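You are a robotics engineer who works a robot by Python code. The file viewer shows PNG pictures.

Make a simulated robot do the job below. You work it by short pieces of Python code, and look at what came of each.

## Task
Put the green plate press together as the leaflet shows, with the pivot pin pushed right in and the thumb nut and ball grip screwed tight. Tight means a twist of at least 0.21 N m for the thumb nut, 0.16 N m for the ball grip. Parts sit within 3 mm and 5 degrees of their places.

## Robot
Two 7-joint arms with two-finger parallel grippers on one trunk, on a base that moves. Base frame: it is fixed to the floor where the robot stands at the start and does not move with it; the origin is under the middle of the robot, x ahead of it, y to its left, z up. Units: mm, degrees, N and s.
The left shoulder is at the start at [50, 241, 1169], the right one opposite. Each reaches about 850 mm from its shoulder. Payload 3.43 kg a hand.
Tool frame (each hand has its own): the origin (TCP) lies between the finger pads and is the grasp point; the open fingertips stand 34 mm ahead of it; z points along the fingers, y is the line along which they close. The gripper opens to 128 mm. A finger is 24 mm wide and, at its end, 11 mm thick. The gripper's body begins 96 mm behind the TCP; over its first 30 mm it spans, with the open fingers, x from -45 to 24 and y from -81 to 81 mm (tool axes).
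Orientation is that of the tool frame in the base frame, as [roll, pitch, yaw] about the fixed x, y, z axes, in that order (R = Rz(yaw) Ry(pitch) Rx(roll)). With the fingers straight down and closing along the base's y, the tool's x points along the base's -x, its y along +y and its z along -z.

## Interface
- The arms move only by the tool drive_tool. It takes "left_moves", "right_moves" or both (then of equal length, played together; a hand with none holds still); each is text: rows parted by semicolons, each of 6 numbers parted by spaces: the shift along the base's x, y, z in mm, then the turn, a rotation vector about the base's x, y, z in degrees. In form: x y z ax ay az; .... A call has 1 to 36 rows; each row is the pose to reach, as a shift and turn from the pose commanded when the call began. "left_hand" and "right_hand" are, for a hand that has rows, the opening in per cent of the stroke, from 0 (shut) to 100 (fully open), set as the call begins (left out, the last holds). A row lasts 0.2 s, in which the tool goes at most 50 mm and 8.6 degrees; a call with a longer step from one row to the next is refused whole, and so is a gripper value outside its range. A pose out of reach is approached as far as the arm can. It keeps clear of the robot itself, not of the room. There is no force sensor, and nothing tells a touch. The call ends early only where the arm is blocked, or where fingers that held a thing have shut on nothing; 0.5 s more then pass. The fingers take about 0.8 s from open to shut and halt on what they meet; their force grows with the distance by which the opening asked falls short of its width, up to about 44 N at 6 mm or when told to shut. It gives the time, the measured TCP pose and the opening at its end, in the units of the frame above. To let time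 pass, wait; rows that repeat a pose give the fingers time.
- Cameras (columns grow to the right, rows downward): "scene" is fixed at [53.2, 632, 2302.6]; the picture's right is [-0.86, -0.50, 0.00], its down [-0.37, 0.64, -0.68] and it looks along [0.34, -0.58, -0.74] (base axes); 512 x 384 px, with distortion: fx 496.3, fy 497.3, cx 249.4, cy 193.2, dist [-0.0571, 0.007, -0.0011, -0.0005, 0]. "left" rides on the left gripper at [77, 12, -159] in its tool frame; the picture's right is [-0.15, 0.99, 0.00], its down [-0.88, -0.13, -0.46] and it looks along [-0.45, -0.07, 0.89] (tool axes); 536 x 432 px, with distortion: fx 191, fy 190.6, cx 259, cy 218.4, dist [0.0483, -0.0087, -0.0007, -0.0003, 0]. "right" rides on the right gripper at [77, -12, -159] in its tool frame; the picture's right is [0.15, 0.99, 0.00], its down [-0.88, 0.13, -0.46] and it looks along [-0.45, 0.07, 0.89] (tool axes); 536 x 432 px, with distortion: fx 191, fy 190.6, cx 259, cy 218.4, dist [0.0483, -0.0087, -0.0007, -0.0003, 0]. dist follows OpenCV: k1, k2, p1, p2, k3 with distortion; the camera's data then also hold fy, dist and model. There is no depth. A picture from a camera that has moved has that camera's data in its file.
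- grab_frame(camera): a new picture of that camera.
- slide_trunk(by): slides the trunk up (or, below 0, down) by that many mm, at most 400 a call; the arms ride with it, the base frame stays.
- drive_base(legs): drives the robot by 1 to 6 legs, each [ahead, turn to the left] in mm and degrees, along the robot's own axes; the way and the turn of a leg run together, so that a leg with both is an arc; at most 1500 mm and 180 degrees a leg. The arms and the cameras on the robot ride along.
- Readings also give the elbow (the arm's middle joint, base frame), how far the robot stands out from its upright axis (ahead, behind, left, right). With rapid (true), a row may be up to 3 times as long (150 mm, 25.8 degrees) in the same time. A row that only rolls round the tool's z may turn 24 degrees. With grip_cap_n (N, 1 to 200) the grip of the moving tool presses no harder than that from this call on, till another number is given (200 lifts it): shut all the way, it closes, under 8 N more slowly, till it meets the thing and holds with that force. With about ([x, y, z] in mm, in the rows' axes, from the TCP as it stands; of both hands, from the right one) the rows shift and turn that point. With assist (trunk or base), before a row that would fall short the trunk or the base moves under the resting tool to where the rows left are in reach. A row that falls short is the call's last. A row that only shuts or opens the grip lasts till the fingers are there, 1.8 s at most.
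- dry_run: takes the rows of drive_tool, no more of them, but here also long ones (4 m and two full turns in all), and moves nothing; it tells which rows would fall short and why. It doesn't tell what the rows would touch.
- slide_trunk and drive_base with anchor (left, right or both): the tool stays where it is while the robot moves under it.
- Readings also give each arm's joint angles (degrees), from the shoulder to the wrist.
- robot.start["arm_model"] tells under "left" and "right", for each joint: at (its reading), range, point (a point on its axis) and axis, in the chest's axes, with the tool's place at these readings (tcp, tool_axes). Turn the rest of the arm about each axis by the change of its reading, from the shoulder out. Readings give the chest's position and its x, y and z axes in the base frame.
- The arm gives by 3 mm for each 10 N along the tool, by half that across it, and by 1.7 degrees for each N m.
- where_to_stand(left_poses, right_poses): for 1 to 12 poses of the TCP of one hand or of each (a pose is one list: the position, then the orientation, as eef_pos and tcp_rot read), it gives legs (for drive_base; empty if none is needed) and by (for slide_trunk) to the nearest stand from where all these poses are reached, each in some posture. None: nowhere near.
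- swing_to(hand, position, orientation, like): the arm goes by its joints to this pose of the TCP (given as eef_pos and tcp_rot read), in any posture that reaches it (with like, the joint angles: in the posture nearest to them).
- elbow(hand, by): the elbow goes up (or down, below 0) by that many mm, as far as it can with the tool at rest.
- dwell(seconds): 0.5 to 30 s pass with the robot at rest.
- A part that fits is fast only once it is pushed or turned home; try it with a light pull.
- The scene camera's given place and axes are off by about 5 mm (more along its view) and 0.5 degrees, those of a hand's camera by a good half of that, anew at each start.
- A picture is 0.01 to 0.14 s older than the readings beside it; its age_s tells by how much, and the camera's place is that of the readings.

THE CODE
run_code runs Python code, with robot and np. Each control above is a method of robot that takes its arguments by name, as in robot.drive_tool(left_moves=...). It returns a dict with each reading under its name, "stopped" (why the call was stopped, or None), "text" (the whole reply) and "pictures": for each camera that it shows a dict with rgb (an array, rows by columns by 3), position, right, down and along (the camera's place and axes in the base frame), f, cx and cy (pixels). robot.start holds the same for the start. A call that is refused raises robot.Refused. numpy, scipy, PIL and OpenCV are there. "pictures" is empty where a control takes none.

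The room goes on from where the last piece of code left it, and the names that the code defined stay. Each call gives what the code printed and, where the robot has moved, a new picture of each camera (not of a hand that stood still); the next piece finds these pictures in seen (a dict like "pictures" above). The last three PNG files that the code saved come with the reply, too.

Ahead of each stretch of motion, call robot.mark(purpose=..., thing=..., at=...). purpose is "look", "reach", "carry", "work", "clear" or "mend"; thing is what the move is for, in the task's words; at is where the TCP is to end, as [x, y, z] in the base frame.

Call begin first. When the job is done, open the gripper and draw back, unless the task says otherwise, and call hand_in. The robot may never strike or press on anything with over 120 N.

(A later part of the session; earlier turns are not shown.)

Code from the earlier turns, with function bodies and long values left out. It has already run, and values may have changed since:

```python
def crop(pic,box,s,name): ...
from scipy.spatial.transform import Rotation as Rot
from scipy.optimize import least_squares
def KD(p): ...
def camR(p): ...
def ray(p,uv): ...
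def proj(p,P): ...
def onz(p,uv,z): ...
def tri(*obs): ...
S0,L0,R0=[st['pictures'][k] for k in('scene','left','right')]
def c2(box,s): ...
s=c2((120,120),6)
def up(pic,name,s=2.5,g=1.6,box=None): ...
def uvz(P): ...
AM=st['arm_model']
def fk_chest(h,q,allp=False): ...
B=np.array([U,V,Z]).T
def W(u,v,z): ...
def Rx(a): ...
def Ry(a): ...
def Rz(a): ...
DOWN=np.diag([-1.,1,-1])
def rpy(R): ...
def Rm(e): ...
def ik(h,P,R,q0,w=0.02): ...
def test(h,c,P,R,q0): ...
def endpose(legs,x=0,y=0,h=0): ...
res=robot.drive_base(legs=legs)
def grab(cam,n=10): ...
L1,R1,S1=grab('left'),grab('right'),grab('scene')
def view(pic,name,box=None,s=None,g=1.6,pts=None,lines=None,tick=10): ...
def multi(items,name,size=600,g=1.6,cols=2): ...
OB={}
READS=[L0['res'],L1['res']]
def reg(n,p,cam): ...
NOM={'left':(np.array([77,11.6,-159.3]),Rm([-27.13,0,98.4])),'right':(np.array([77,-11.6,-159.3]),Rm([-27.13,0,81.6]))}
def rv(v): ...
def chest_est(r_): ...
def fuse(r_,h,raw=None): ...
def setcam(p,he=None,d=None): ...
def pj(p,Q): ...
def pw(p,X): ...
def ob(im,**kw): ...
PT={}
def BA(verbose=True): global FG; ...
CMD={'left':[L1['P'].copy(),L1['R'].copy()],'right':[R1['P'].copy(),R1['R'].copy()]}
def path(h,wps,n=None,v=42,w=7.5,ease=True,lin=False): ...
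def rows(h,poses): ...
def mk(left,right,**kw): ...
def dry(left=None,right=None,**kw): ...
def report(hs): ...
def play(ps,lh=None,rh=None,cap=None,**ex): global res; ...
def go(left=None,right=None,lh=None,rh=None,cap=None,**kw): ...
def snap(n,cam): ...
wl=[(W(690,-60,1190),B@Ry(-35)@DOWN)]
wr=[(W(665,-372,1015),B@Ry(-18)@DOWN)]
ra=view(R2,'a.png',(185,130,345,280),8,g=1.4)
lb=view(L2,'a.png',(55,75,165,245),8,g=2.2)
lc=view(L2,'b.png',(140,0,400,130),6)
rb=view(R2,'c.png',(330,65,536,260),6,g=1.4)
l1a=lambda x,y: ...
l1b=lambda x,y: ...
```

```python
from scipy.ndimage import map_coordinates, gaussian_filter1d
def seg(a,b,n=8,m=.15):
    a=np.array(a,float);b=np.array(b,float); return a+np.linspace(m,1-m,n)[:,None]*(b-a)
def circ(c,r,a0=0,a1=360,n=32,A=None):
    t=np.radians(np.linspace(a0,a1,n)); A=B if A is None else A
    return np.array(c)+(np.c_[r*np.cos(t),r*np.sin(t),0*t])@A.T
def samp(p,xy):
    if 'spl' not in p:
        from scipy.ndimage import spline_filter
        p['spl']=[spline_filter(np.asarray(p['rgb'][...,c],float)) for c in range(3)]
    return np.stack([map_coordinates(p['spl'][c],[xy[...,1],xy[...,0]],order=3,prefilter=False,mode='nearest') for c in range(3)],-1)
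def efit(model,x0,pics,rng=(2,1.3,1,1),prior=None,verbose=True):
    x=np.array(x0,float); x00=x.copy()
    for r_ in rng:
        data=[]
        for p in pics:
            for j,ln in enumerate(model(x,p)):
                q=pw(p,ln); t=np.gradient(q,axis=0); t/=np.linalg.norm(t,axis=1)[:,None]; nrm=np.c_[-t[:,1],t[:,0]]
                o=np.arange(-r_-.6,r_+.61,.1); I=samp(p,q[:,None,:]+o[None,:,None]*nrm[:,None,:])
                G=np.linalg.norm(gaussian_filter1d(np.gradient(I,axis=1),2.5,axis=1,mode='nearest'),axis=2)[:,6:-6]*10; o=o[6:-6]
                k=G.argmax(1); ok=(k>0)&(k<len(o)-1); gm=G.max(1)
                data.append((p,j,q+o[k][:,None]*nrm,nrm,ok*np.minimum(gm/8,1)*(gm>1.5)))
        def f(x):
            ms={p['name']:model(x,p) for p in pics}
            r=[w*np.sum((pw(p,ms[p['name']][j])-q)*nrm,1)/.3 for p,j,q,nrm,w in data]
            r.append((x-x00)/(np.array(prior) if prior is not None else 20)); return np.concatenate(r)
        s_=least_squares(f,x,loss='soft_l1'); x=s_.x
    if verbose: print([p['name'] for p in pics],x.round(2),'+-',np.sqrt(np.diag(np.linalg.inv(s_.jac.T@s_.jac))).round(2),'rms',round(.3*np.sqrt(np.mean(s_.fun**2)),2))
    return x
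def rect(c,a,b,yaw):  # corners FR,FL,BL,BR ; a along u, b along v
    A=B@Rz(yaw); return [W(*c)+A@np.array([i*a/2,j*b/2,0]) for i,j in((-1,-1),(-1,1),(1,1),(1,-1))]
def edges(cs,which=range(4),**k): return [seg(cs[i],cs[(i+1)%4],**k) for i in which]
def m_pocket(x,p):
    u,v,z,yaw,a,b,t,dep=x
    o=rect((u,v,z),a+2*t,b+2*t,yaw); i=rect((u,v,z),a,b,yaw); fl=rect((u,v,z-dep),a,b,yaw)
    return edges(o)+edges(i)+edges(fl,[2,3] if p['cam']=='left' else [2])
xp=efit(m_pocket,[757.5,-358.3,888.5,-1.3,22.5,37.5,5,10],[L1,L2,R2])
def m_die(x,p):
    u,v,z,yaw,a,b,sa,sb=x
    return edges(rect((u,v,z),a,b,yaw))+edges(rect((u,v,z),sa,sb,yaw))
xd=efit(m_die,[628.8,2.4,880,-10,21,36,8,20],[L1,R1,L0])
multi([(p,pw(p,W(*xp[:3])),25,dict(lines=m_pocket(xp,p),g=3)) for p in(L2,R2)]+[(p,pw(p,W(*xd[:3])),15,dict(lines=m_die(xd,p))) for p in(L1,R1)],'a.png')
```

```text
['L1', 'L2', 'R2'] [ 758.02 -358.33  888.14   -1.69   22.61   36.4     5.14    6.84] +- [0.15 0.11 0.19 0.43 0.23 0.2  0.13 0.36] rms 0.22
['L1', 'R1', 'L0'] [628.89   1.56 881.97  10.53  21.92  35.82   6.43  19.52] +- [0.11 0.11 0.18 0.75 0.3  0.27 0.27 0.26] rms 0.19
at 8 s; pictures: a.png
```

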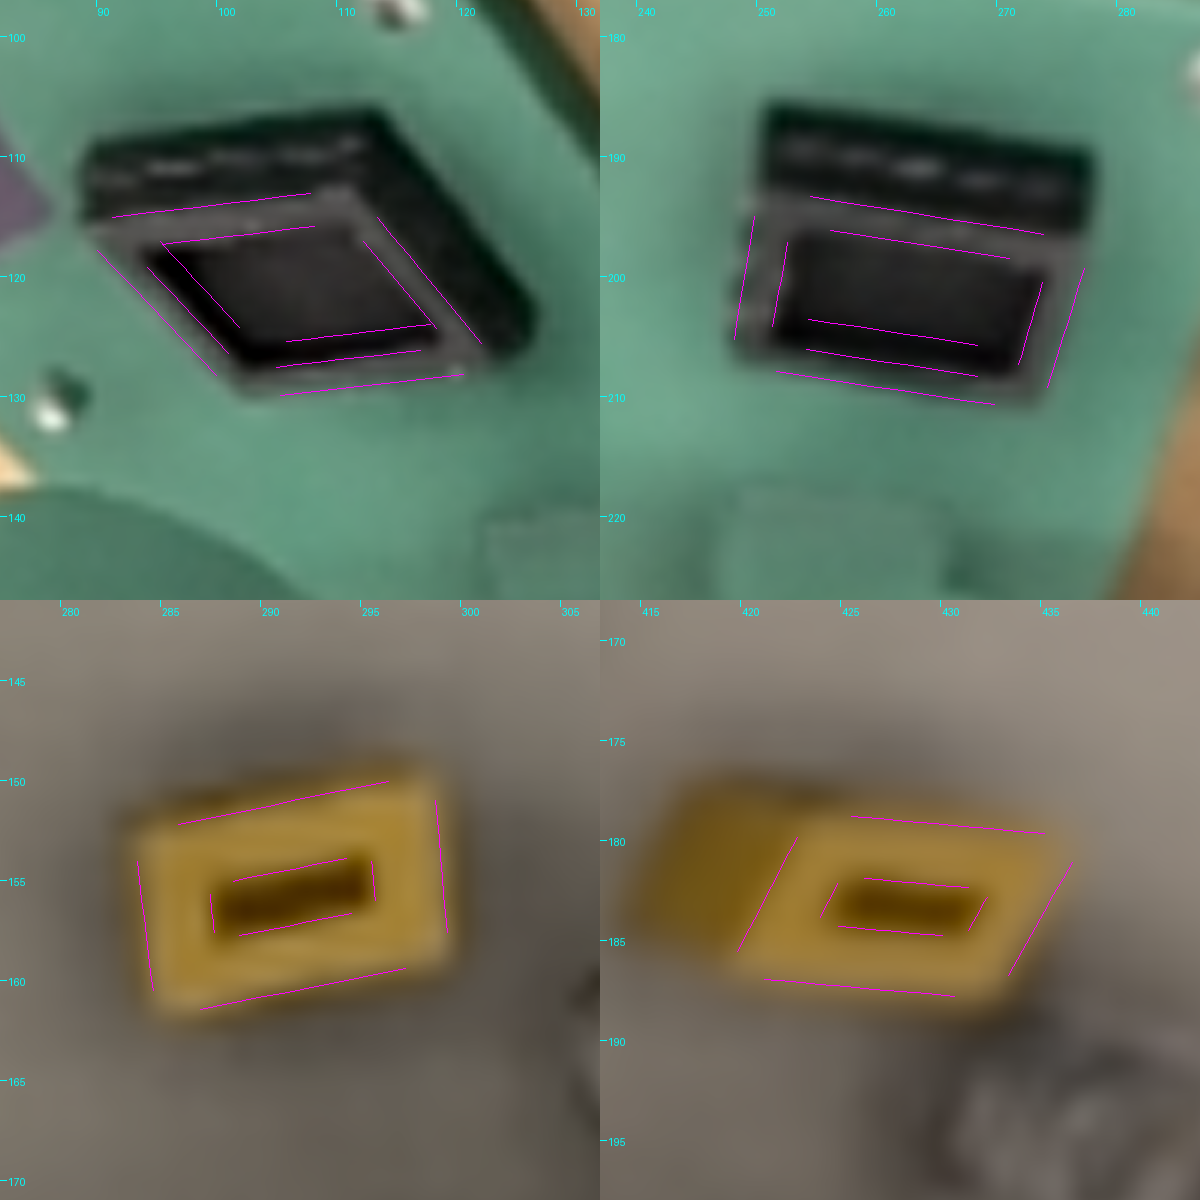

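```python
Rd=B@Rz(10.5)@Ry(-30)@DOWN
Pd=W(xd[0],xd[1],905.4)+B@Rz(10.5)@np.array([-10,0,0])
wl=[(W(590,215,1150),B@Rz(-35)@Ry(-30)@DOWN)]
wr=[(W(618,-215,1012),B@Rz(4)@Ry(-23)@DOWN),(Pd+W(-14,-25,62),B@Rz(10)@Ry(-29)@DOWN),(Pd-30*Rd[:,2],Rd)]
dry(wl,wr+[(Pd,Rd)])
def qof(h,P,R,q0=None):
    c,A=chest_est(READS[-1]); q,e=ik(h,A.T@(P-c),A.T@R,np.array(q0 if q0 is not None else res[h+'_joint angles'])); return q.round(0),round(e,1),uvz(A@fk_chest(h,q,True)[2][3]+c)
def trace(h,wps,q0=None,every=4):
    q=q0
    ps=path(h,wps)
    for i,(P,R) in enumerate(ps):
        q,e,el=qof(h,P,R,q)
        if i%every==0 or i==len(ps)-1: print(i,uvz(P),q,e,el)
trace('right',wr+[(Pd,Rd)]);trace('left',wl)
```

```text
left hand would fall short: row 12 (row 12: joint 6, 7 at its end (1 is at the shoulder); short by 4.0 mm and 1.0 degrees; another posture of the arm reaches the last pose; with assist the robot looks for a place from which the rows are in reach)
right hand would fall short: row 5, 6, 7, 8, 9, 10, 11, 12 (row 5: joint 1, 2 at its end (1 is at the shoulder); short by 11.0 mm and 0.0 degrees; another posture of the arm reaches the last pose; with assist the robot looks for a place from which the rows are in reach)
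0 [ 658.1 -353.2 1014.9] [ -17.  132.   26.  140.  -80.   56. -103.] 0.0 [ 460.  -594.9 1369.8]
4 [ 615.2 -202.7 1011.4] [-66. 147.  84. 139. -94.  86. -70.] 6.2 [ 616.7 -501.3 1276.7]
8 [605.5 -43.9 977.4] [ -66.  147.   75.  137. -107.   58.  -75.] 110.5 [ 617.8 -501.6 1273.7]
11 [619.1  -0.3 905.4] [ -66.  147.   62.  135. -120.   43.  -73.] 156.2 [ 618.8 -502.9 1269.4]
0 [ 683.8  -42.8 1187.5] [ 127.   29.  -86.  114.  -85.   88. -103.] 0.0 [ 484.   252.7 1340.7]
4 [ 633.8   94.7 1167.5] [ 122.   63.  -81.  127.  -76.   86. -140.] 0.0 [ 373.8  375.9 1253.8]
8 [ 590.  215. 1150.] [  55.   65.   -2.  121.  -77.  115. -172.] 5.8 [ 360.7  386.  1107.7]
at 8 s; pictures: scene
```

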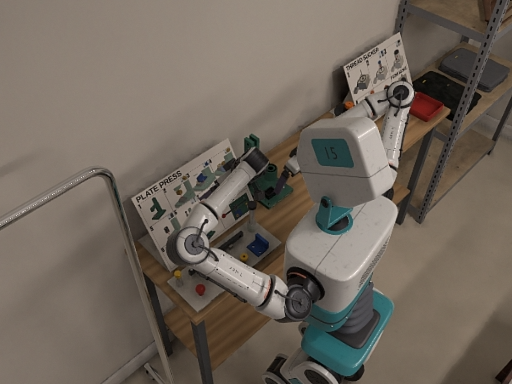

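```python
def rod(a,t):
    K=np.array([[0,-a[2],a[1]],[a[2],0,-a[0]],[-a[1],a[0],0]]); return np.eye(3)+np.sin(t)*K+(1-np.cos(t))*K@K
AMn={h:dict(p=np.array(m['point']),a=np.array(m['axis'])/np.linalg.norm(m['axis'],axis=1)[:,None],at=np.array(m['at']),tcp=np.array(m['tcp']),ta=Rot.from_matrix(np.array(m['tool_axes']).T).as_matrix()) for h,m in AM.items()}
def fk_chest(h,q,allp=False):
    m=AMn[h]; R_=np.eye(3); t=np.zeros(3); pts=[];axs=[]
    for i in range(7):
        p=m['p'][i]; pts.append(R_@p+t); axs.append(R_@m['a'][i])
        Ri=rod(m['a'][i],np.radians(q[i]-m['at'][i])); t=t+R_@(p-Ri@p); R_=R_@Ri
    P=R_@m['tcp']+t; Rt=R_@m['ta']
    return (P,Rt,np.array(pts),np.array(axs)) if allp else (P,Rt)
def jac(h,q):
    P,R,pts,ax=fk_chest(h,q,True); return P,R,np.vstack([np.cross(ax,P-pts).T,200*ax.T])*np.pi/180
def selfmotion(h,q,sgn,steps=60,every=6):
    q=np.array(q,float); P0,R0_=fk_chest(h,q); rg=np.array(AM[h]['range']); prev=None; c,A=chest_est(READS[-1])
    for i in range(steps):
        _,_,J=jac(h,q); n=np.linalg.svd(J)[2][-1]
        n=n*sgn*np.sign(n[1]) if prev is None else n*np.sign(n@prev); prev=n; q=q+4*n
        for _ in range(3):
            P,R,J=jac(h,q); q+=np.linalg.pinv(J)@np.r_[P0-P,200*Rot.from_matrix(R0_@R.T).as_rotvec()]
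        out=np.any(q<rg[:,0])|np.any(q>rg[:,1])
        if i%every==0 or out: print(q.round(0),uvz(A@fk_chest(h,q,True)[2][3]+c),'OUT' if out else '')
        if out: break
selfmotion('right',res['right_joint angles'],-1); print(); selfmotion('right',res['right_joint angles'],1)
q,e,el=qof('right',Pd-30*Rd[:,2],Rd,[70,0,-80,110,-90,70,-60]); print('die',q,e,el)
selfmotion('right',q,1,30); print(); selfmotion('right',q,-1,30)
```

```text
[ -17.  127.   24.  138.  -81.   60. -108.] [ 455.2 -616.3 1347.8] 
[ -28.  117.   39.  138.  -86.   72. -106.] [ 471.3 -641.  1296.8] 
[ -42.  112.   55.  138.  -88.   80. -106.] [ 483.2 -651.5 1257.8] 
[ -57.  109.   72.  138.  -91.   86. -106.] [ 492.1 -655.2 1227.9] 
[ -68.  108.   83.  138.  -92.   90. -106.] [ 497.1 -655.7 1210.5] OUT

[ -14.  131.   20.  138.  -79.   56. -108.] [ 449.2 -603.6 1366.1] 
[  -9.  144.   11.  138.  -71.   42. -113.] [ 432.  -553.9 1416.2] 
[  -8.  149.    9.  138.  -67.   38. -116.] [ 427.1 -535.1 1429.5] OUT
die [  96.   -9. -100.  109. -115.   91.  -63.] 0.0 [ 639.2 -277.3 1196.8]
[  94.   -9.  -99.  109. -117.   93.  -64.] [ 640.3 -277.7 1185. ] 
[  80.   -8.  -90.  109. -128.  105.  -72.] [ 638.  -283.5 1115.3] 
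[  67.   -8.  -82.  109. -140.  115.  -81.] [ 618.2 -282.2 1052. ] 
[  65.   -9.  -81.  109. -142.  116.  -83.] [ 613.5 -281.4 1042.5] OUT

[  98.   -9. -101.  109. -113.   89.  -62.] [ 636.6 -274.  1208.4] 
[ 112.  -13. -109.  109. -104.   75.  -57.] [ 611.9 -258.3 1275.3] 
[ 126.  -19. -116.  109.  -95.   60.  -55.] [ 568.3 -236.5 1330.8] 
[ 135.  -23. -120.  109.  -88.   50.  -54.] [ 531.2 -219.9 1358.1] OUT
at 8 s; pictures: none, as the robot has not moved
```

```python
def simswing(h,q1,n=9,q0=None):
    q0=np.array(res[h+'_joint angles'] if q0 is None else q0); c,A=chest_est(READS[-1])
    for t in np.linspace(0,1,n):
        P,R,pts,_=fk_chest(h,q0+(q1-q0)*t,True)
        print(round(t,2),'tip',uvz(A@(P+34*R[:,2])+c),'cam',uvz(A@(P+R@NOM[h][0])+c),'wrist',uvz(A@pts[5]+c),'elbow',uvz(A@pts[3]+c))
for P_,R_,seed in[(W(600,-40,1020),B@Rz(8)@Ry(-25)@DOWN,[90,0,-90,110,-120,95,-65]),(W(600,-300,1050),B@Ry(-20)@DOWN,[60,50,-60,130,-110,100,-95])]:
    q,e,el=qof('right',P_,R_,seed); print(q,e,el); simswing('right',q)
```

```text
[  96.   -2.  -82.  113. -105.  105.  -69.] 0.0 [ 649.6 -313.7 1203.8]
0.0 tip [ 677.6 -372.1  982.7] cam [ 544.6 -383.8 1142.7] wrist [ 594.2 -372.7 1239.5] elbow [ 452.2 -610.2 1357. ]
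0.12 tip [ 697.9 -415.   990.9] cam [ 558.6 -416.6 1145.9] wrist [ 603.9 -438.4 1243. ] elbow [ 411.8 -664.9 1289.5]
0.25 tip [ 706.3 -414.1  974.6] cam [ 572.3 -425.3 1133.9] wrist [ 615.3 -474.7 1221.5] elbow [ 405.3 -689.2 1203.8]
0.38 tip [ 712.2 -365.7  954.7] cam [ 590.  -401.7 1119.7] wrist [ 636.9 -467.9 1193. ] elbow [ 436.2 -680.4 1122.7]
0.5 tip [ 710.7 -283.3  948.7] cam [ 605.  -346.8 1116.7] wrist [ 662.4 -416.2 1178.7] elbow [ 495.8 -640.4 1067.4]
0.62 tip [ 693.2 -191.2  958.3] cam [ 603.4 -270.4 1128.8] wrist [ 672.8 -329.5 1189.2] elbow [ 566.5 -574.7 1051.5]
0.75 tip [ 660.9 -112.7  972.3] cam [ 574.8 -188.7 1146.2] wrist [ 649.3 -226.6 1216.8] elbow [ 626.7 -491.8 1076.9]
0.88 tip [628.3 -61.2 980.9] cam [ 522.3 -118.2 1151.1] wrist [ 586.5 -128.7 1239. ] elbow [ 657.8 -401.2 1133.8]
1.0 tip [613.5 -36.3 987.4] cam [ 464.6  -70.5 1129.1] wrist [ 499.2  -53.1 1231.4] elbow [ 649.2 -312.2 1203.6]
[ 87.  47. -57. 144. -84. 115. -78.] 6.7 [ 602.  -566.6 1167.9]
0.0 tip [ 677.6 -372.1  982.7] cam [ 544.6 -383.8 1142.7] wrist [ 594.2 -372.7 1239.5] elbow [ 452.2 -610.2 1357. ]
0.12 tip [ 671.5 -411.5  993.4] cam [ 536.6 -407.4 1152.3] wrist [ 586.  -413.8 1249.6] elbow [ 413.  -649.5 1319.7]
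0.25 tip [ 658.1 -424.2  991.4] cam [ 528.  -417.7 1154. ] wrist [ 577.8 -440.4 1248.7] elbow [ 392.7 -676.4 1269. ]
0.38 tip [ 644.7 -413.3  984.5] cam [ 521.7 -415.  1152.6] wrist [ 573.7 -449.6 1242.4] elbow [ 394.7 -689.6 1214.3]
0.5 tip [ 633.1 -386.8  979.8] cam [ 517.4 -401.5 1152.5] wrist [ 573.6 -441.2 1237.5] elbow [ 418.4 -688.5 1165.8]
0.62 tip [ 622.9 -354.7  980.7] cam [ 513.  -380.3 1155.9] wrist [ 574.1 -417.3 1238.8] elbow [ 459.3 -674.  1132.4]
0.75 tip [ 614.3 -326.1  987.4] cam [ 505.8 -355.4 1162.9] wrist [ 569.5 -381.7 1247.8] elbow [ 509.8 -647.4 1120.5]
0.88 tip [ 609.8 -307.3  999.2] cam [ 494.3 -330.4 1171.1] wrist [ 555.  -339.4 1261.6] elbow [ 560.3 -611.  1132.7]
1.0 tip [ 612.6 -300.3 1017.8] cam [ 479.2 -308.4 1177.7] wrist [ 528.7 -295.8 1274.4] elbow [ 601.5 -567.3 1167.7]
at 8 s; pictures: none, as the robot has not moved
```

```python
robot.mark(purpose='reach',thing='die',at=Pd.round().tolist())
res=robot.slide_trunk(by=58); READS.append({k:v for k,v in res.items() if k!='pictures'}); print(res['text'])
for h in CMD: CMD[h][0]=CMD[h][0]+[0,0,58]
report(['left','right'])
for P_,R_,seed in[(W(590,-90,1080),B@Rz(8)@Ry(-22)@DOWN,[95,5,-80,115,-100,100,-70]),(W(590,-150,1085),B@Rz(6)@Ry(-20)@DOWN,[95,15,-75,125,-95,100,-75])]:
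    q,e,el=qof('right',P_,R_,seed); print(q,e,el); simswing('right',q)
wl=[(W(620,200,1180),B@Rz(-15)@Ry(-25)@DOWN)]
trace('left',wl); dry(wl)
```

```text
clock: 9.4
left_eef_pos: [652.6, -230.8, 1246.7]
left_tcp_rot: [179.8, 34.8, 165.2]
left_width: 128.0
left_joint angles: [128.5, 24.1, -87.9, 110.6, -85.0, 87.7, -100.2]
left_elbow: [532.2, 100.2, 1408.3]
right_eef_pos: [551.5, -525.3, 1071.7]
right_tcp_rot: [179.8, 17.9, 165.2]
right_width: 128.0
right_joint angles: [-15.2, 129.0, 22.3, 138.3, -80.1, 57.8, -107.9]
right_elbow: [286.8, -704.4, 1417.1]
trunk travel left (down, up): [-398.0, 3.0]
robot x, y, heading: [220.2, -216.7, -6.3]
stands out: [473.0, 280.0, 403.0, 549.0]
chest position: [218.3, -214.4, 1225.8]
chest axes: [[0.9937, -0.1121, -0.0001], [0.1121, 0.9937, 0.0001], [0.0001, -0.0001, 1.0]]
left at [ 690.3  -60.1 1246.2] err [ 0.33 -0.12 -1.76] rot [ 0.17  0.22 -0.14] w 128.0 q [128.5, 24.1, -87.9, 110.6, -85.0, 87.7, -100.2]
right at [ 666.1 -371.2 1071.5] err [ 1.08  0.82 -1.47] rot [ 0.14  0.08 -0.16] w 128.0 q [-15.2, 129.0, 22.3, 138.3, -80.1, 57.8, -107.9]
stopped None trunk [-398.0, 3.0] base [220.2, -216.7, -6.3]
[ 97.   7. -80. 122. -98. 104. -67.] 0.0 [ 656.  -359.1 1269.1]
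0.0 tip [ 677.2 -371.8 1039. ] cam [ 544.4 -383.5 1199.2] wrist [ 594.1 -372.2 1295.9] elbow [ 452.8 -609.4 1414.9]
0.12 tip [ 690.1 -411.1 1047.4] cam [ 552.3 -412.8 1203.7] wrist [ 598.9 -432.8 1300.6] elbow [ 411.6 -662.  1353.3]
0.25 tip [ 692.7 -408.3 1035.1] cam [ 560.4 -419.6 1195.7] wrist [ 605.2 -466.3 1283.9] elbow [ 402.3 -687.9 1273.9]
0.38 tip [ 693.3 -363.4 1020.7] cam [ 572.  -399.  1186.4] wrist [ 620.6 -462.3 1261.2] elbow [ 428.7 -684.6 1197.2]
0.5 tip [ 687.6 -290.3 1018. ] cam [ 581.7 -352.9 1186.3] wrist [ 640.1 -419.8 1250.1] elbow [ 483.8 -653.2 1142.8]
0.62 tip [ 668.8 -210.5 1027.4] cam [ 578.6 -289.4 1197.9] wrist [ 648.2 -347.1 1259.4] elbow [ 552.3 -597.9 1124.2]
0.75 tip [ 638.7 -144.2 1039. ] cam [ 554.2 -221.2 1213.2] wrist [ 629.3 -259.  1283.2] elbow [ 614.9 -525.4 1144.8]
0.88 tip [ 610.6 -103.1 1044.5] cam [ 510.5 -161.4 1217.8] wrist [ 577.8 -172.6 1303.4] elbow [ 653.4 -443.7 1197.6]
1.0 tip [ 601.1  -87.6 1047.6] cam [ 462.5 -119.8 1199.8] wrist [ 504.7 -102.8 1299.3] elbow [ 656.4 -360.4 1267. ]
[ 97.  18. -77. 131. -94. 105. -67.] 0.0 [ 655.8 -418.1 1266.5]
0.0 tip [ 677.2 -371.8 1039. ] cam [ 544.4 -383.5 1199.2] wrist [ 594.1 -372.2 1295.9] elbow [ 452.8 -609.4 1414.9]
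0.12 tip [ 683.1 -409.9 1047.3] cam [ 546.3 -410.4 1204.5] wrist [ 593.8 -427.3 1301.5] elbow [ 411.2 -658.8 1360.1]
0.25 tip [ 680.1 -408.8 1038. ] cam [ 548.5 -416.7 1199.4] wrist [ 594.8 -458.  1289.4] elbow [ 398.7 -685.9 1288.4]
0.38 tip [ 675.9 -371.1 1026.4] cam [ 554.  -400.1 1192.9] wrist [ 603.5 -457.3 1271.9] elbow [ 419.  -688.3 1217.3]
0.5 tip [ 668. -310. 1024.] cam [ 558.7 -363.2 1193.3] wrist [ 616.4 -424.8 1262.9] elbow [ 467.2 -666.4 1164.3]
0.62 tip [ 651.4 -243.9 1031.4] cam [ 554.8 -312.9 1202.6] wrist [ 622.  -366.9 1269.9] elbow [ 531.1 -623.4 1142. ]
0.75 tip [ 628.  -189.5 1041.3] cam [ 535.9 -258.6 1215.1] wrist [ 607.8 -295.  1289.1] elbow [ 594.  -564.  1155.5]
0.88 tip [ 607.8 -156.9 1048. ] cam [ 503.2 -210.2 1220.2] wrist [ 568.6 -222.  1307.1] elbow [ 639.6 -494.2 1201. ]
1.0 tip [ 604.  -147.1 1054.9] cam [ 466.8 -175.3 1209.2] wrist [ 510.9 -159.8 1308. ] elbow [ 655.5 -420.1 1266.9]
0 [ 685.   -41.4 1243.1] [ 128.   28.  -88.  113.  -84.   88. -102.] 0.0 [ 482.9  251.  1400.9]
4 [ 645.   107.1 1204.3] [ 124.   61.  -87.  126.  -79.   88. -130.] 0.0 [ 383.9  369.5 1320.6]
7 [ 620.  200. 1180.] [ 121.   78.  -88.  124.  -77.   90. -155.] 0.0 [ 310.3  398.  1270.3]
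every row is in reach
at 9 s; pictures: scene, right, left
```

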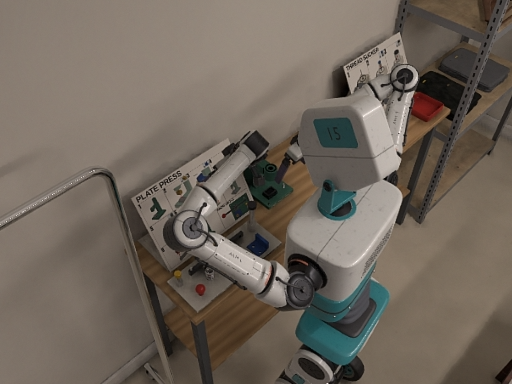

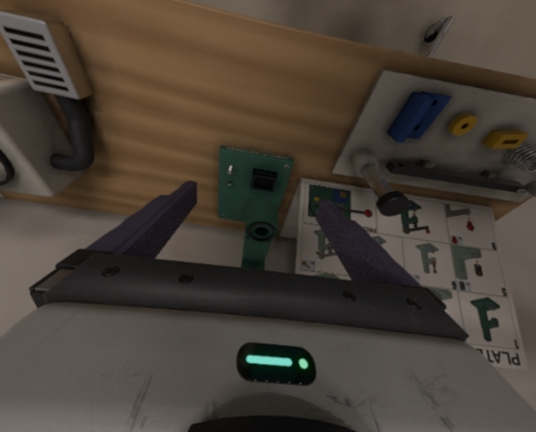

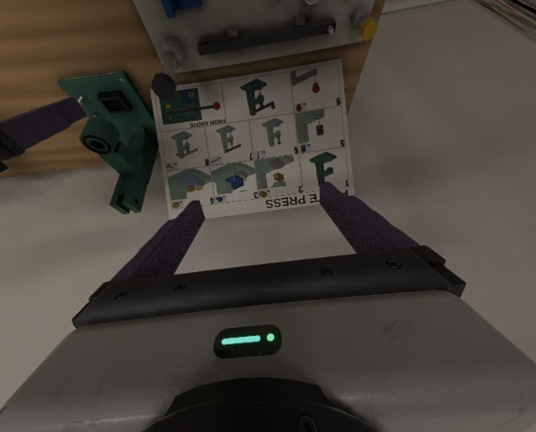

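```python
snap('L3','left');snap('R3','right')
robot.mark(purpose='clear',thing='parts mat',at=wl[-1][0].round().tolist())
go(wl)
P_,R_=W(585,-135,1095),B@Rz(6)@Ry(-20)@DOWN
q,e,el=qof('right',P_,R_,[97,15,-77,128,-94,103,-67]); print(q,e)
robot.mark(purpose='reach',thing='die',at=Pd.round().tolist())
def swing(h,P,R,like):
    global res
    res=robot.swing_to(hand=h,position=[float(x) for x in P],orientation=[float(x) for x in rpy(R)],like=[float(x) for x in like]); READS.append({k:v for k,v in res.items() if k!='pictures'})
    CMD[h]=[P.copy(),R.copy()]; report([h])
swing('right',P_,R_,q)
wr=[(Pd+W(-22,-22,90),B@Rz(10)@Ry(-28)@DOWN),(Pd-30*Rd[:,2],Rd)]
dry(None,wr+[(Pd,Rd)]); trace('right',wr+[(Pd,Rd)])
```

```text
left at [ 620.3  200.4 1179.3] err [ 0.26  0.37 -0.68] rot [ 0.11 -0.   -0.05] w 128.0 q [118.8, 77.7, -85.6, 123.5, -77.0, 90.7, -154.5]
stopped None trunk [-398.0, 3.0] base [220.2, -216.7, -6.3]
[ 99.  14. -77. 128. -92. 106. -65.] 0.0
Traceback (most recent call last):
  File "code21", line 12, in <module>
    swing('right',P_,R_,q)
    ~~~~~^^^^^^^^^^^^^^^^^
  File "code21", line 10, in swing
    res=robot.swing_to(hand=h,position=[float(x) for x in P],orientation=[float(x) for x in rpy(R)],like=[float(x) for x in like]); READS.append({k:v for k,v in res.items() if k!='pictures'})
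Refused: it found no way there; nothing moved
at 11 s; pictures: scene, left
```

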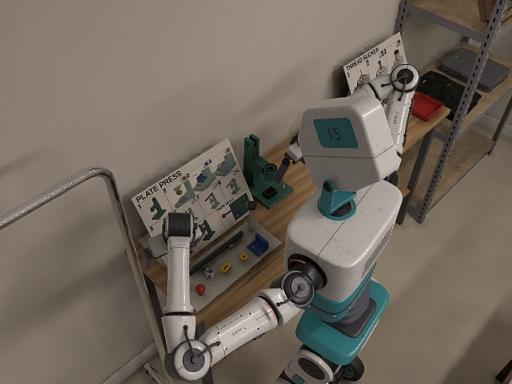

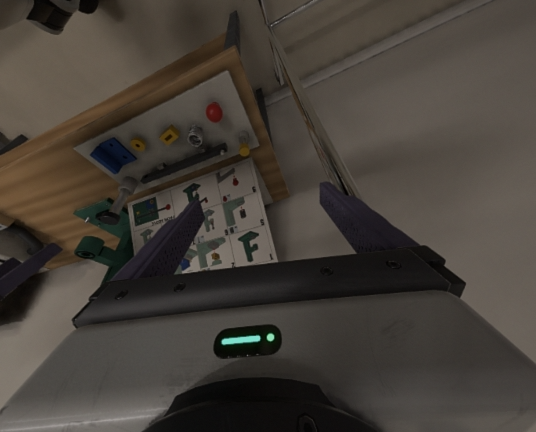

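```python
snap('L4','left')
cands=[(W(605,-130,1075),B@Rz(6)@Ry(-10)@DOWN,[95,10,-77,120,-94,103,-70]),(W(600,-60,1060),B@Rz(8)@Ry(-15)@DOWN,[95,0,-77,110,-94,103,-70])]
for P_,R_,seed in cands:
    q,e,el=qof('right',P_,R_,seed); print(q,e,el); simswing('right',q)
print(robot.where_to_stand(right_poses=[list(map(float,np.r_[Pd,rpy(Rd)])),list(map(float,np.r_[Pd+[0,0,70],rpy(Rd)]))])['text'])
print(robot.where_to_stand(right_poses=[list(map(float,np.r_[W(585,-135,1095),rpy(B@Rz(6)@Ry(-20)@DOWN)]))])['text'])
```

```text
[ 93.  17. -76. 120. -90. 104. -76.] 0.0 [ 658.4 -413.  1245.6]
0.0 tip [ 677.7 -372.2 1039.6] cam [ 544.8 -383.7 1199.6] wrist [ 594.4 -372.3 1296.4] elbow [ 452.5 -609.4 1414.9]
0.12 tip [ 689.  -412.5 1048.7] cam [ 552.5 -413.4 1206.2] wrist [ 600.2 -431.  1303. ] elbow [ 412.3 -658.9 1359.2]
0.25 tip [ 689.7 -415.4 1038.2] cam [ 559.6 -424.4 1200.7] wrist [ 606.4 -467.3 1289.7] elbow [ 400.1 -685.9 1286.9]
0.38 tip [ 688.5 -380.4 1023.3] cam [ 570.2 -411.9 1191.9] wrist [ 621.  -471.3 1268.4] elbow [ 419.7 -688.  1214.8]
0.5 tip [ 683.4 -318.5 1016.9] cam [ 581.3 -376.2 1189.2] wrist [ 641.6 -440.2 1254.3] elbow [ 466.6 -665.7 1159.7]
0.62 tip [ 668.9 -247.9 1021.6] cam [ 584.9 -322.9 1197. ] wrist [ 656.8 -379.  1257.3] elbow [ 529.4 -621.8 1134.1]
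0.75 tip [ 645.1 -186.5 1030.9] cam [ 572.9 -261.3 1211.5] wrist [ 652.6 -298.6 1276.4] elbow [ 592.2 -561.3 1143.3]
0.88 tip [ 621.4 -146.4 1037.6] cam [ 543.3 -201.9 1222.7] wrist [ 620.6 -213.  1299.3] elbow [ 639.2 -490.1 1184.2]
1.0 tip [ 611.7 -130.4 1042.9] cam [ 503.6 -154.  1219.6] wrist [ 564.3 -135.8 1308.7] elbow [ 658.2 -414.5 1246.2]
[ 93.   4. -81. 112. -98. 102. -74.] 0.0 [ 656.5 -342.5 1247.4]
0.0 tip [ 677.7 -372.2 1039.6] cam [ 544.8 -383.7 1199.6] wrist [ 594.4 -372.3 1296.4] elbow [ 452.5 -609.4 1414.9]
0.12 tip [ 696.3 -414.2 1047.3] cam [ 558.5 -416.2 1203.5] wrist [ 604.9 -437.2 1300.3] elbow [ 412.6 -662.7 1351. ]
0.25 tip [ 702.8 -415.  1031.4] cam [ 571.4 -427.  1192.7] wrist [ 616.2 -475.4 1279.9] elbow [ 404.1 -688.2 1269.5]
0.38 tip [ 706.6 -370.8 1011. ] cam [ 588.1 -408.2 1178.3] wrist [ 637.2 -473.6 1250.8] elbow [ 430.5 -683.4 1190.5]
0.5 tip [ 703.8 -293.9 1002.3] cam [ 603.5 -359.6 1172.8] wrist [ 663.4 -428.7 1232.8] elbow [ 485.2 -649.5 1133.5]
0.62 tip [ 686.4 -206.5 1007.9] cam [ 606.  -289.3 1181.5] wrist [ 679.  -348.5 1237.4] elbow [ 553.1 -591.  1111.8]
0.75 tip [ 655.1 -131.1 1018.2] cam [ 585.3 -211.3 1197.4] wrist [ 665.9 -249.4 1260.6] elbow [ 615.1 -515.  1129.1]
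0.88 tip [ 623.2  -81.9 1023.1] cam [ 541.3 -140.6 1205.5] wrist [ 616.7 -150.8 1284.1] elbow [ 653.5 -429.8 1178.5]
1.0 tip [ 609.1  -60.4 1024.6] cam [ 488.2  -89.2 1191.8] wrist [ 540.8  -69.4 1285.6] elbow [ 656.8 -343.8 1245. ]
legs: []
by: 0.0
legs: []
by: 0.0
at 11 s; pictures: scene
```

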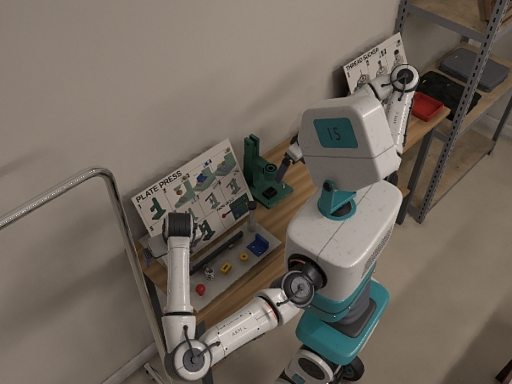

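```python
P_,R_=W(605,-135,1085),B@Rz(6)@Ry(-10)@DOWN
q,e,el=qof('right',P_,R_,[95,15,-77,120,-90,103,-75]); print(q,e)
try:
    swing('right',P_,R_,q)
    wr=[(Pd+W(-22,-22,90),B@Rz(10)@Ry(-26)@DOWN),(Pd-30*Rd[:,2],Rd)]
    dry(None,wr+[(Pd,Rd)]); trace('right',wr+[(Pd,Rd)])
except robot.Refused as ex: print(ex)
```

```text
[ 95.  18. -76. 120. -88. 104. -76.] 0.0
it found no way there; nothing moved
at 11 s; pictures: scene
```

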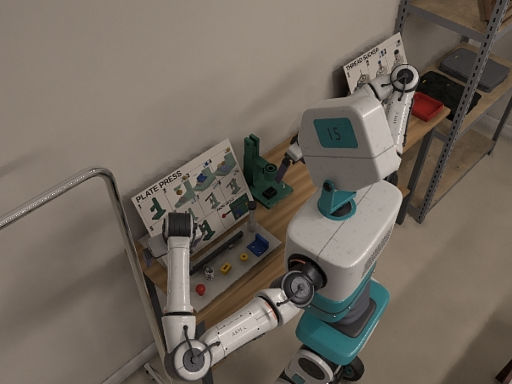

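```python
def minclear(h,q1):
    q0=np.array(res[h+'_joint angles']); c,A=chest_est(READS[-1]); zs=[];us=[]
    for t in np.linspace(0,1,25):
        P,R=fk_chest(h,q0+(q1-q0)*t); T=uvz(A@(P+34*R[:,2])+c); zs.append(T[2]);us.append(T[0])
    return min(zs),max(us)
ok=False
for P_,R_,seed in[(W(605,-135,1130),B@Rz(6)@Ry(-10)@DOWN,[110,15,-82,115,-75,95,-72]),(W(610,-220,1120),B@Rz(4)@Ry(-5)@DOWN,[110,35,-80,120,-75,95,-80]),(W(620,-300,1130),B@Rz(0)@Ry(-5)@DOWN,[110,50,-80,120,-75,95,-85])]:
    q,e,el=qof('right',P_,R_,seed); mc=minclear('right',q); print(q,e,mc)
    if mc[0]<1015 or mc[1]>700: continue
    try: swing('right',P_,R_,q); ok=True; break
    except robot.Refused as ex: print(ex)
```

```text
[110.  19. -82. 117. -76.  96. -79.] 0.0 (np.float64(1039.6), np.float64(697.6))
it found no way there; nothing moved
[108.  36. -81. 125. -72.  98. -86.] 0.0 (np.float64(1039.6), np.float64(684.1))
right at [ 610.4 -220.2 1119.4] err [ 0.43 -0.19 -0.63] rot [-0.08 -0.02 -0.01] w 128.0 q [110.0, 36.7, -83.6, 124.6, -71.3, 96.0, -86.5]
stopped None trunk [-398.0, 3.0] base [220.2, -216.7, -6.3]
at 18 s; pictures: scene, right
```

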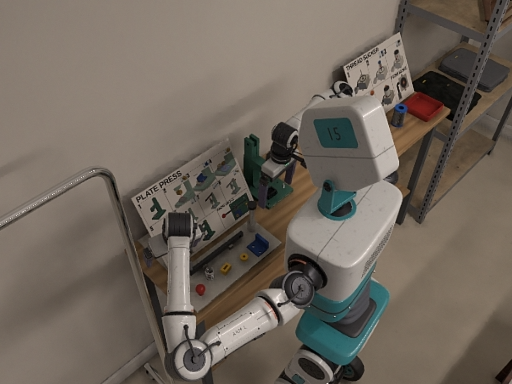

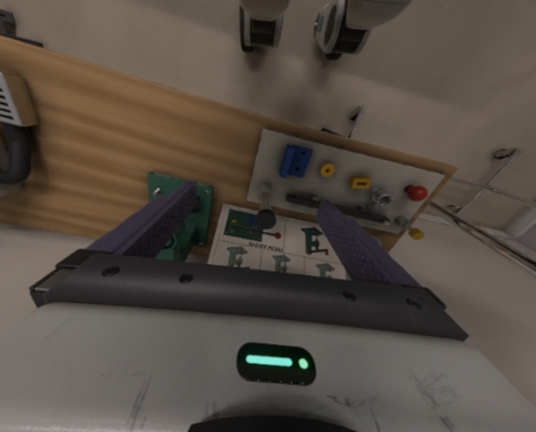

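```python
snap('R4','right')
wr=[(Pd+W(-20,-30,100),B@Rz(10)@Ry(-24)@DOWN),(Pd-30*Rd[:,2],Rd)]
dry(None,wr+[(Pd,Rd)]); trace('right',wr+[(Pd,Rd)])
```

```text
every row is in reach
0 [ 607.4 -195.2 1114.9] [110.  32. -84. 124. -73.  94. -83.] 0.0 [ 624.3 -493.9 1322.2]
4 [ 598.1  -49.  1029.9] [105.   1. -96. 115. -98.  86. -67.] 0.0 [ 644.1 -328.3 1306.3]
8 [619.1  -0.3 905.4] [  94.  -12. -114.  103. -120.   79.  -58.] 0.0 [ 633.4 -259.9 1238.9]
at 18 s; pictures: scene
```

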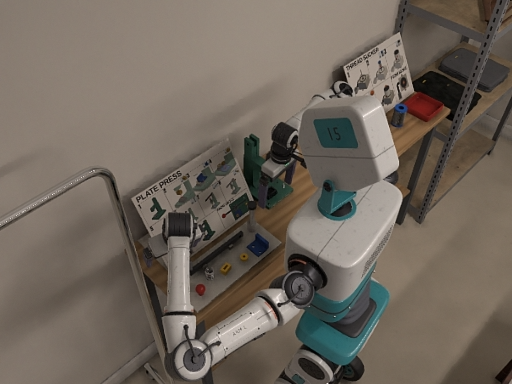

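```python
go(None,wr,rh=52)
snap('R5','right')
ra=view(R5,'a.png',(190,130,340,260),8,g=1.4,lines=m_die(xd,R5))
```

```text
right at [605.   -2.5 929.6] err [ 0.67  0.54 -1.82] rot [ 0.25 -0.02  0.04] w 52.4 q [97.4, -12.5, -111.8, 106.4, -116.9, 80.3, -56.7]
stopped None trunk [-398.0, 3.0] base [220.2, -216.7, -6.3]
a.png origin 190 130 scale 8
at 21 s; pictures: scene, right, a.png
```

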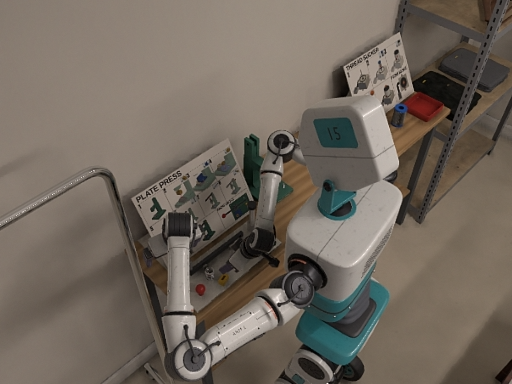

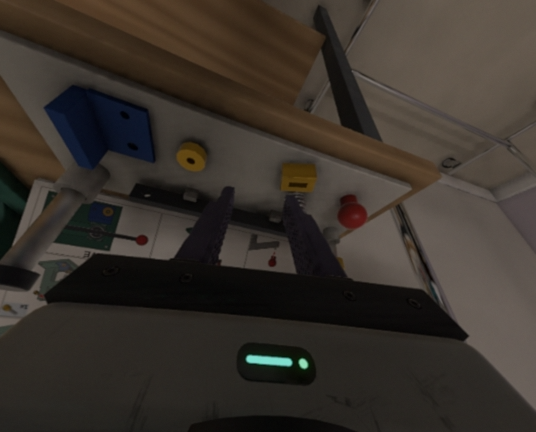

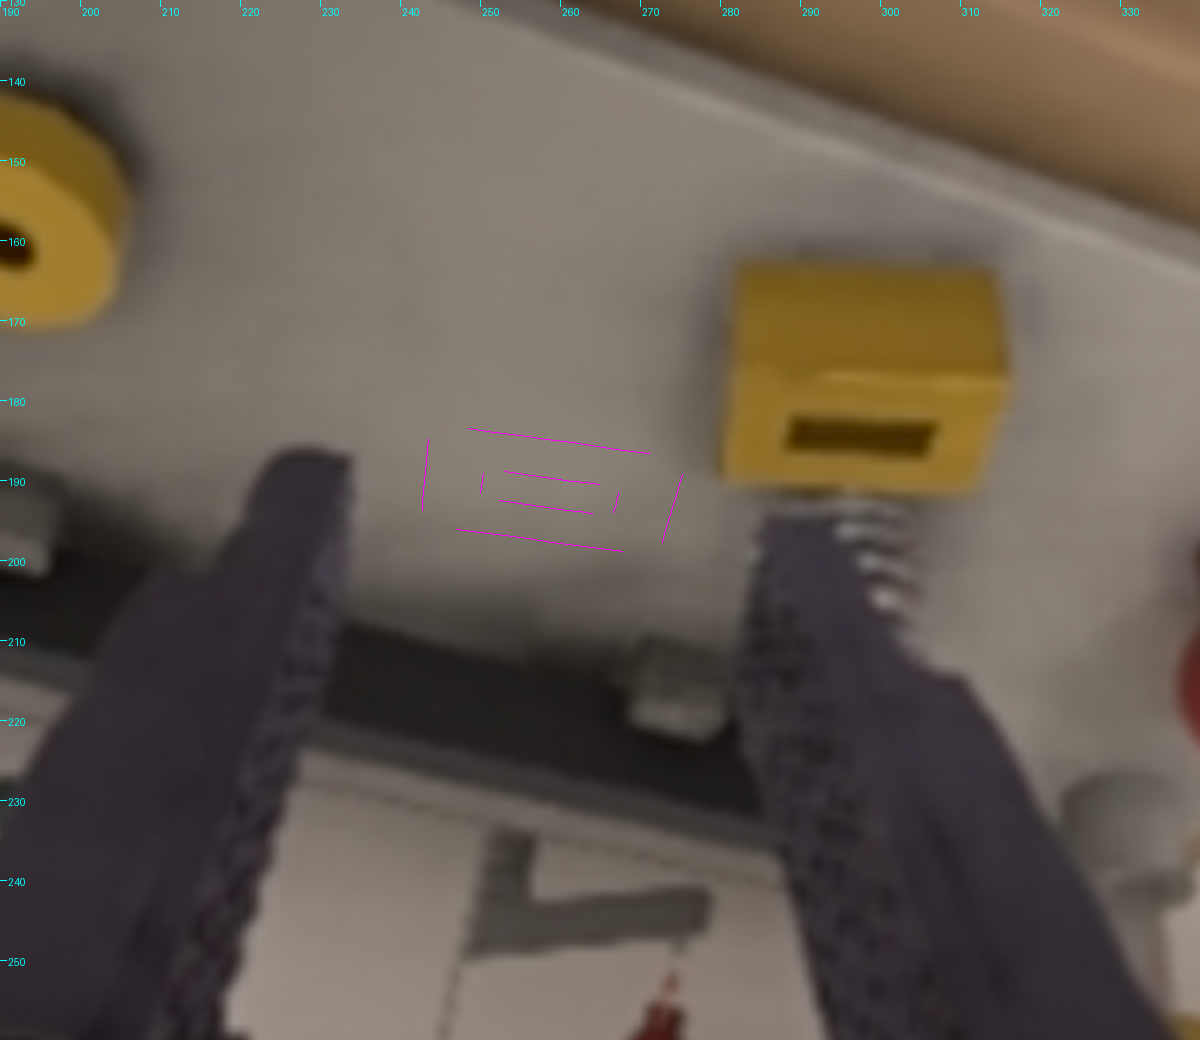

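```python
snap('L5','left');snap('S5','scene')
ks=['nut','ball','fBig','fSmall','die','springTop','levHole','matNL','pinTop','ramTop','wBR']
P=[PT[k] for k in ks]
view(R5,'a.png',(0,60,440,310),3,g=1.8,pts=P)
multi([(p,pw(p,PT['die']),r_,dict(pts=P)) for p,r_ in((L4,70),(L5,70),(R4,70),(S5,55))],'b.png')
print(res['text'])
```

```text
a.png origin 0 60 scale 3
clock: 20.8
left_eef_pos: [650.3, 39.1, 1179.3]
left_tcp_rot: [179.9, 25.0, 150.4]
left_width: 128.0
left_joint angles: [121.3, 77.7, -88.6, 123.5, -76.8, 89.9, -154.7]
left_elbow: [401.5, 309.2, 1273.2]
right_eef_pos: [584.8, -153.3, 930.7]
right_tcp_rot: [179.7, 30.1, 175.9]
right_width: 52.4
right_joint angles: [97.4, -12.5, -111.8, 106.4, -116.9, 80.3, -56.7]
right_elbow: [545.9, -404.1, 1258.8]
right joints allow a turn about the tool's z of: [270.0, -70.0]
trunk travel left (down, up): [-398.0, 3.0]
robot x, y, heading: [220.2, -216.7, -6.3]
stands out: [454.0, 280.0, 602.0, 302.0]
chest position: [218.2, -214.4, 1226.1]
chest axes: [[0.9937, -0.1121, 0.0], [0.1121, 0.9937, 0.0001], [0.0, -0.0001, 1.0]]
at 21 s; pictures: a.png, b.png
```

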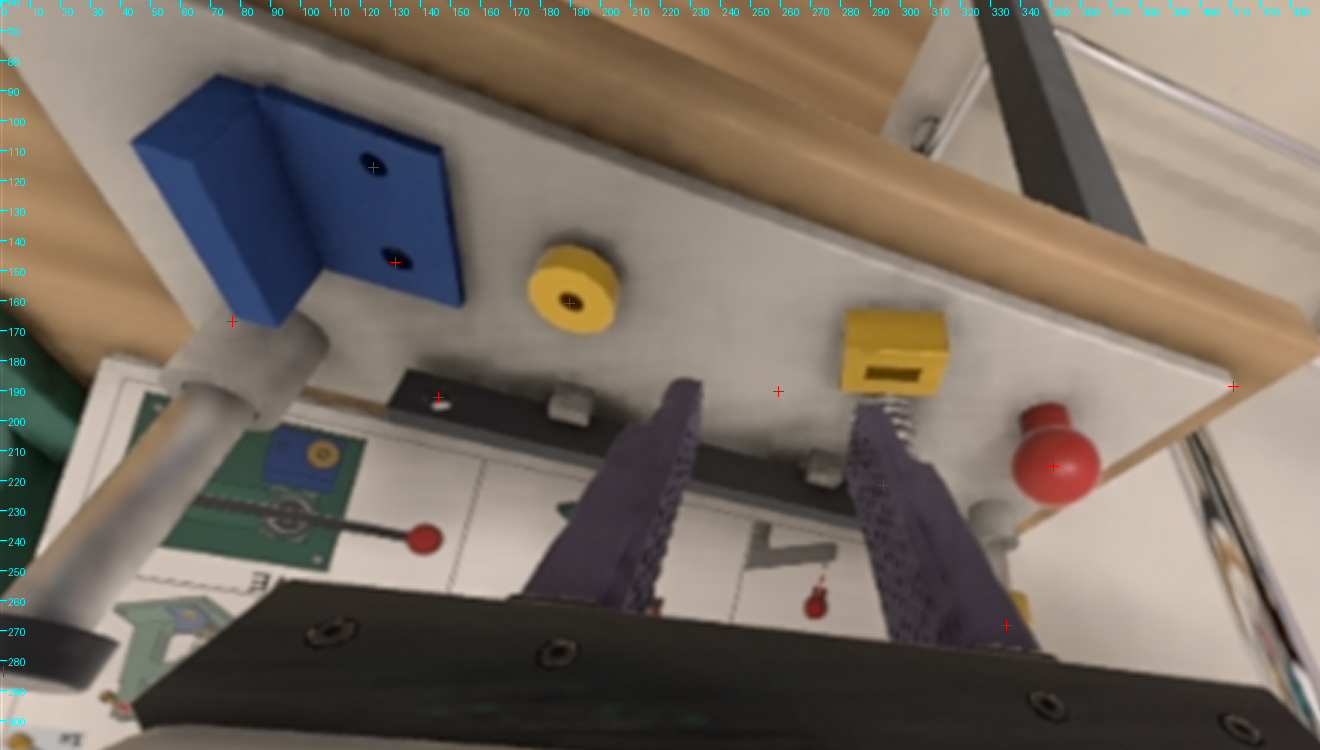

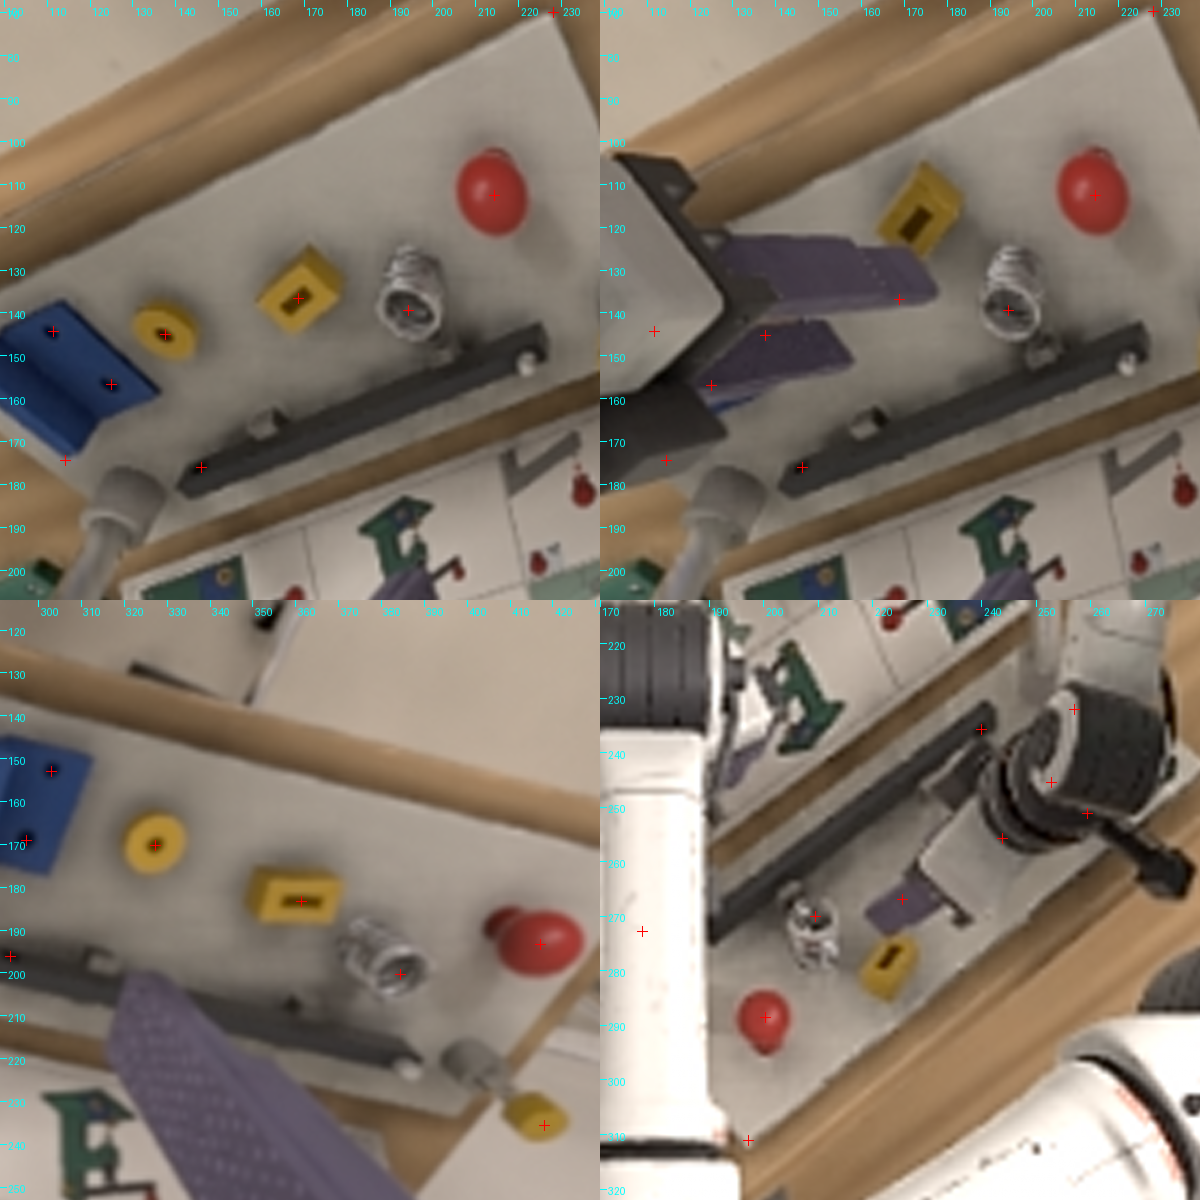

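```python
print(uvz(onz(R5,ra(862,437),882)))
def pick(pic,ks,name,r=10,g=1.8,size=300,cols=4):
    items=[(pic,pw(pic,PT[k]),r,dict(pts=[PT[k]])) for k in ks]
    fs=multi(items,name,size=size,g=g,cols=cols); return dict(zip(ks,fs))
ks=['nut','ball','fBig','fSmall','fC1','fC2','wBL','wFR','wFL','matNL','lfBall','lfNut','levHole','lfBall2','levA','levB']
f5=pick(R5,ks,'a.png',r=15,g=2.2)
ff=multi([(R5,(230,196),16),(R5,(287,205),16)],'b.png',g=2.5)
ks4=['nut','ball','fBig','fSmall','fC1','fC2','pinTop','ramTop','levStud','matNL','lfBall','lfNut','leafBL','lfBall2','guide','matNR']
f4=pick(L4,ks4,'c.png',r=12,g=1.8)
```

```text
[602.1  37.2 882. ]
Traceback (most recent call last):
  File "code28", line 7, in <module>
    f5=pick(R5,ks,'a.png',r=15,g=2.2)
  File "code28", line 4, in pick
    items=[(pic,pw(pic,PT[k]),r,dict(pts=[PT[k]])) for k in ks]
                       ~~^^^
KeyError: 'wFL'
at 21 s; pictures: none, as the robot has not moved
```

```python
ks=['nut','ball','fBig','fSmall','fC1','fC2','wBL','wFR','matNL','lfBall','lfNut','levHole','lfBall2','levA','levB']
f5=pick(R5,ks,'a.png',r=15,g=2.2)
ff=multi([(R5,(230,196),16),(R5,(287,205),16)],'b.png',g=2.5)
ks4=['nut','ball','fBig','fSmall','fC1','fC2','pinTop','ramTop','levStud','matNL','lfBall','lfNut','leafBL','lfBall2','guide','matNR']
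f4=pick(L4,ks4,'c.png',r=12,g=1.8)
```

```text
at 21 s; pictures: a.png, b.png, c.png
```

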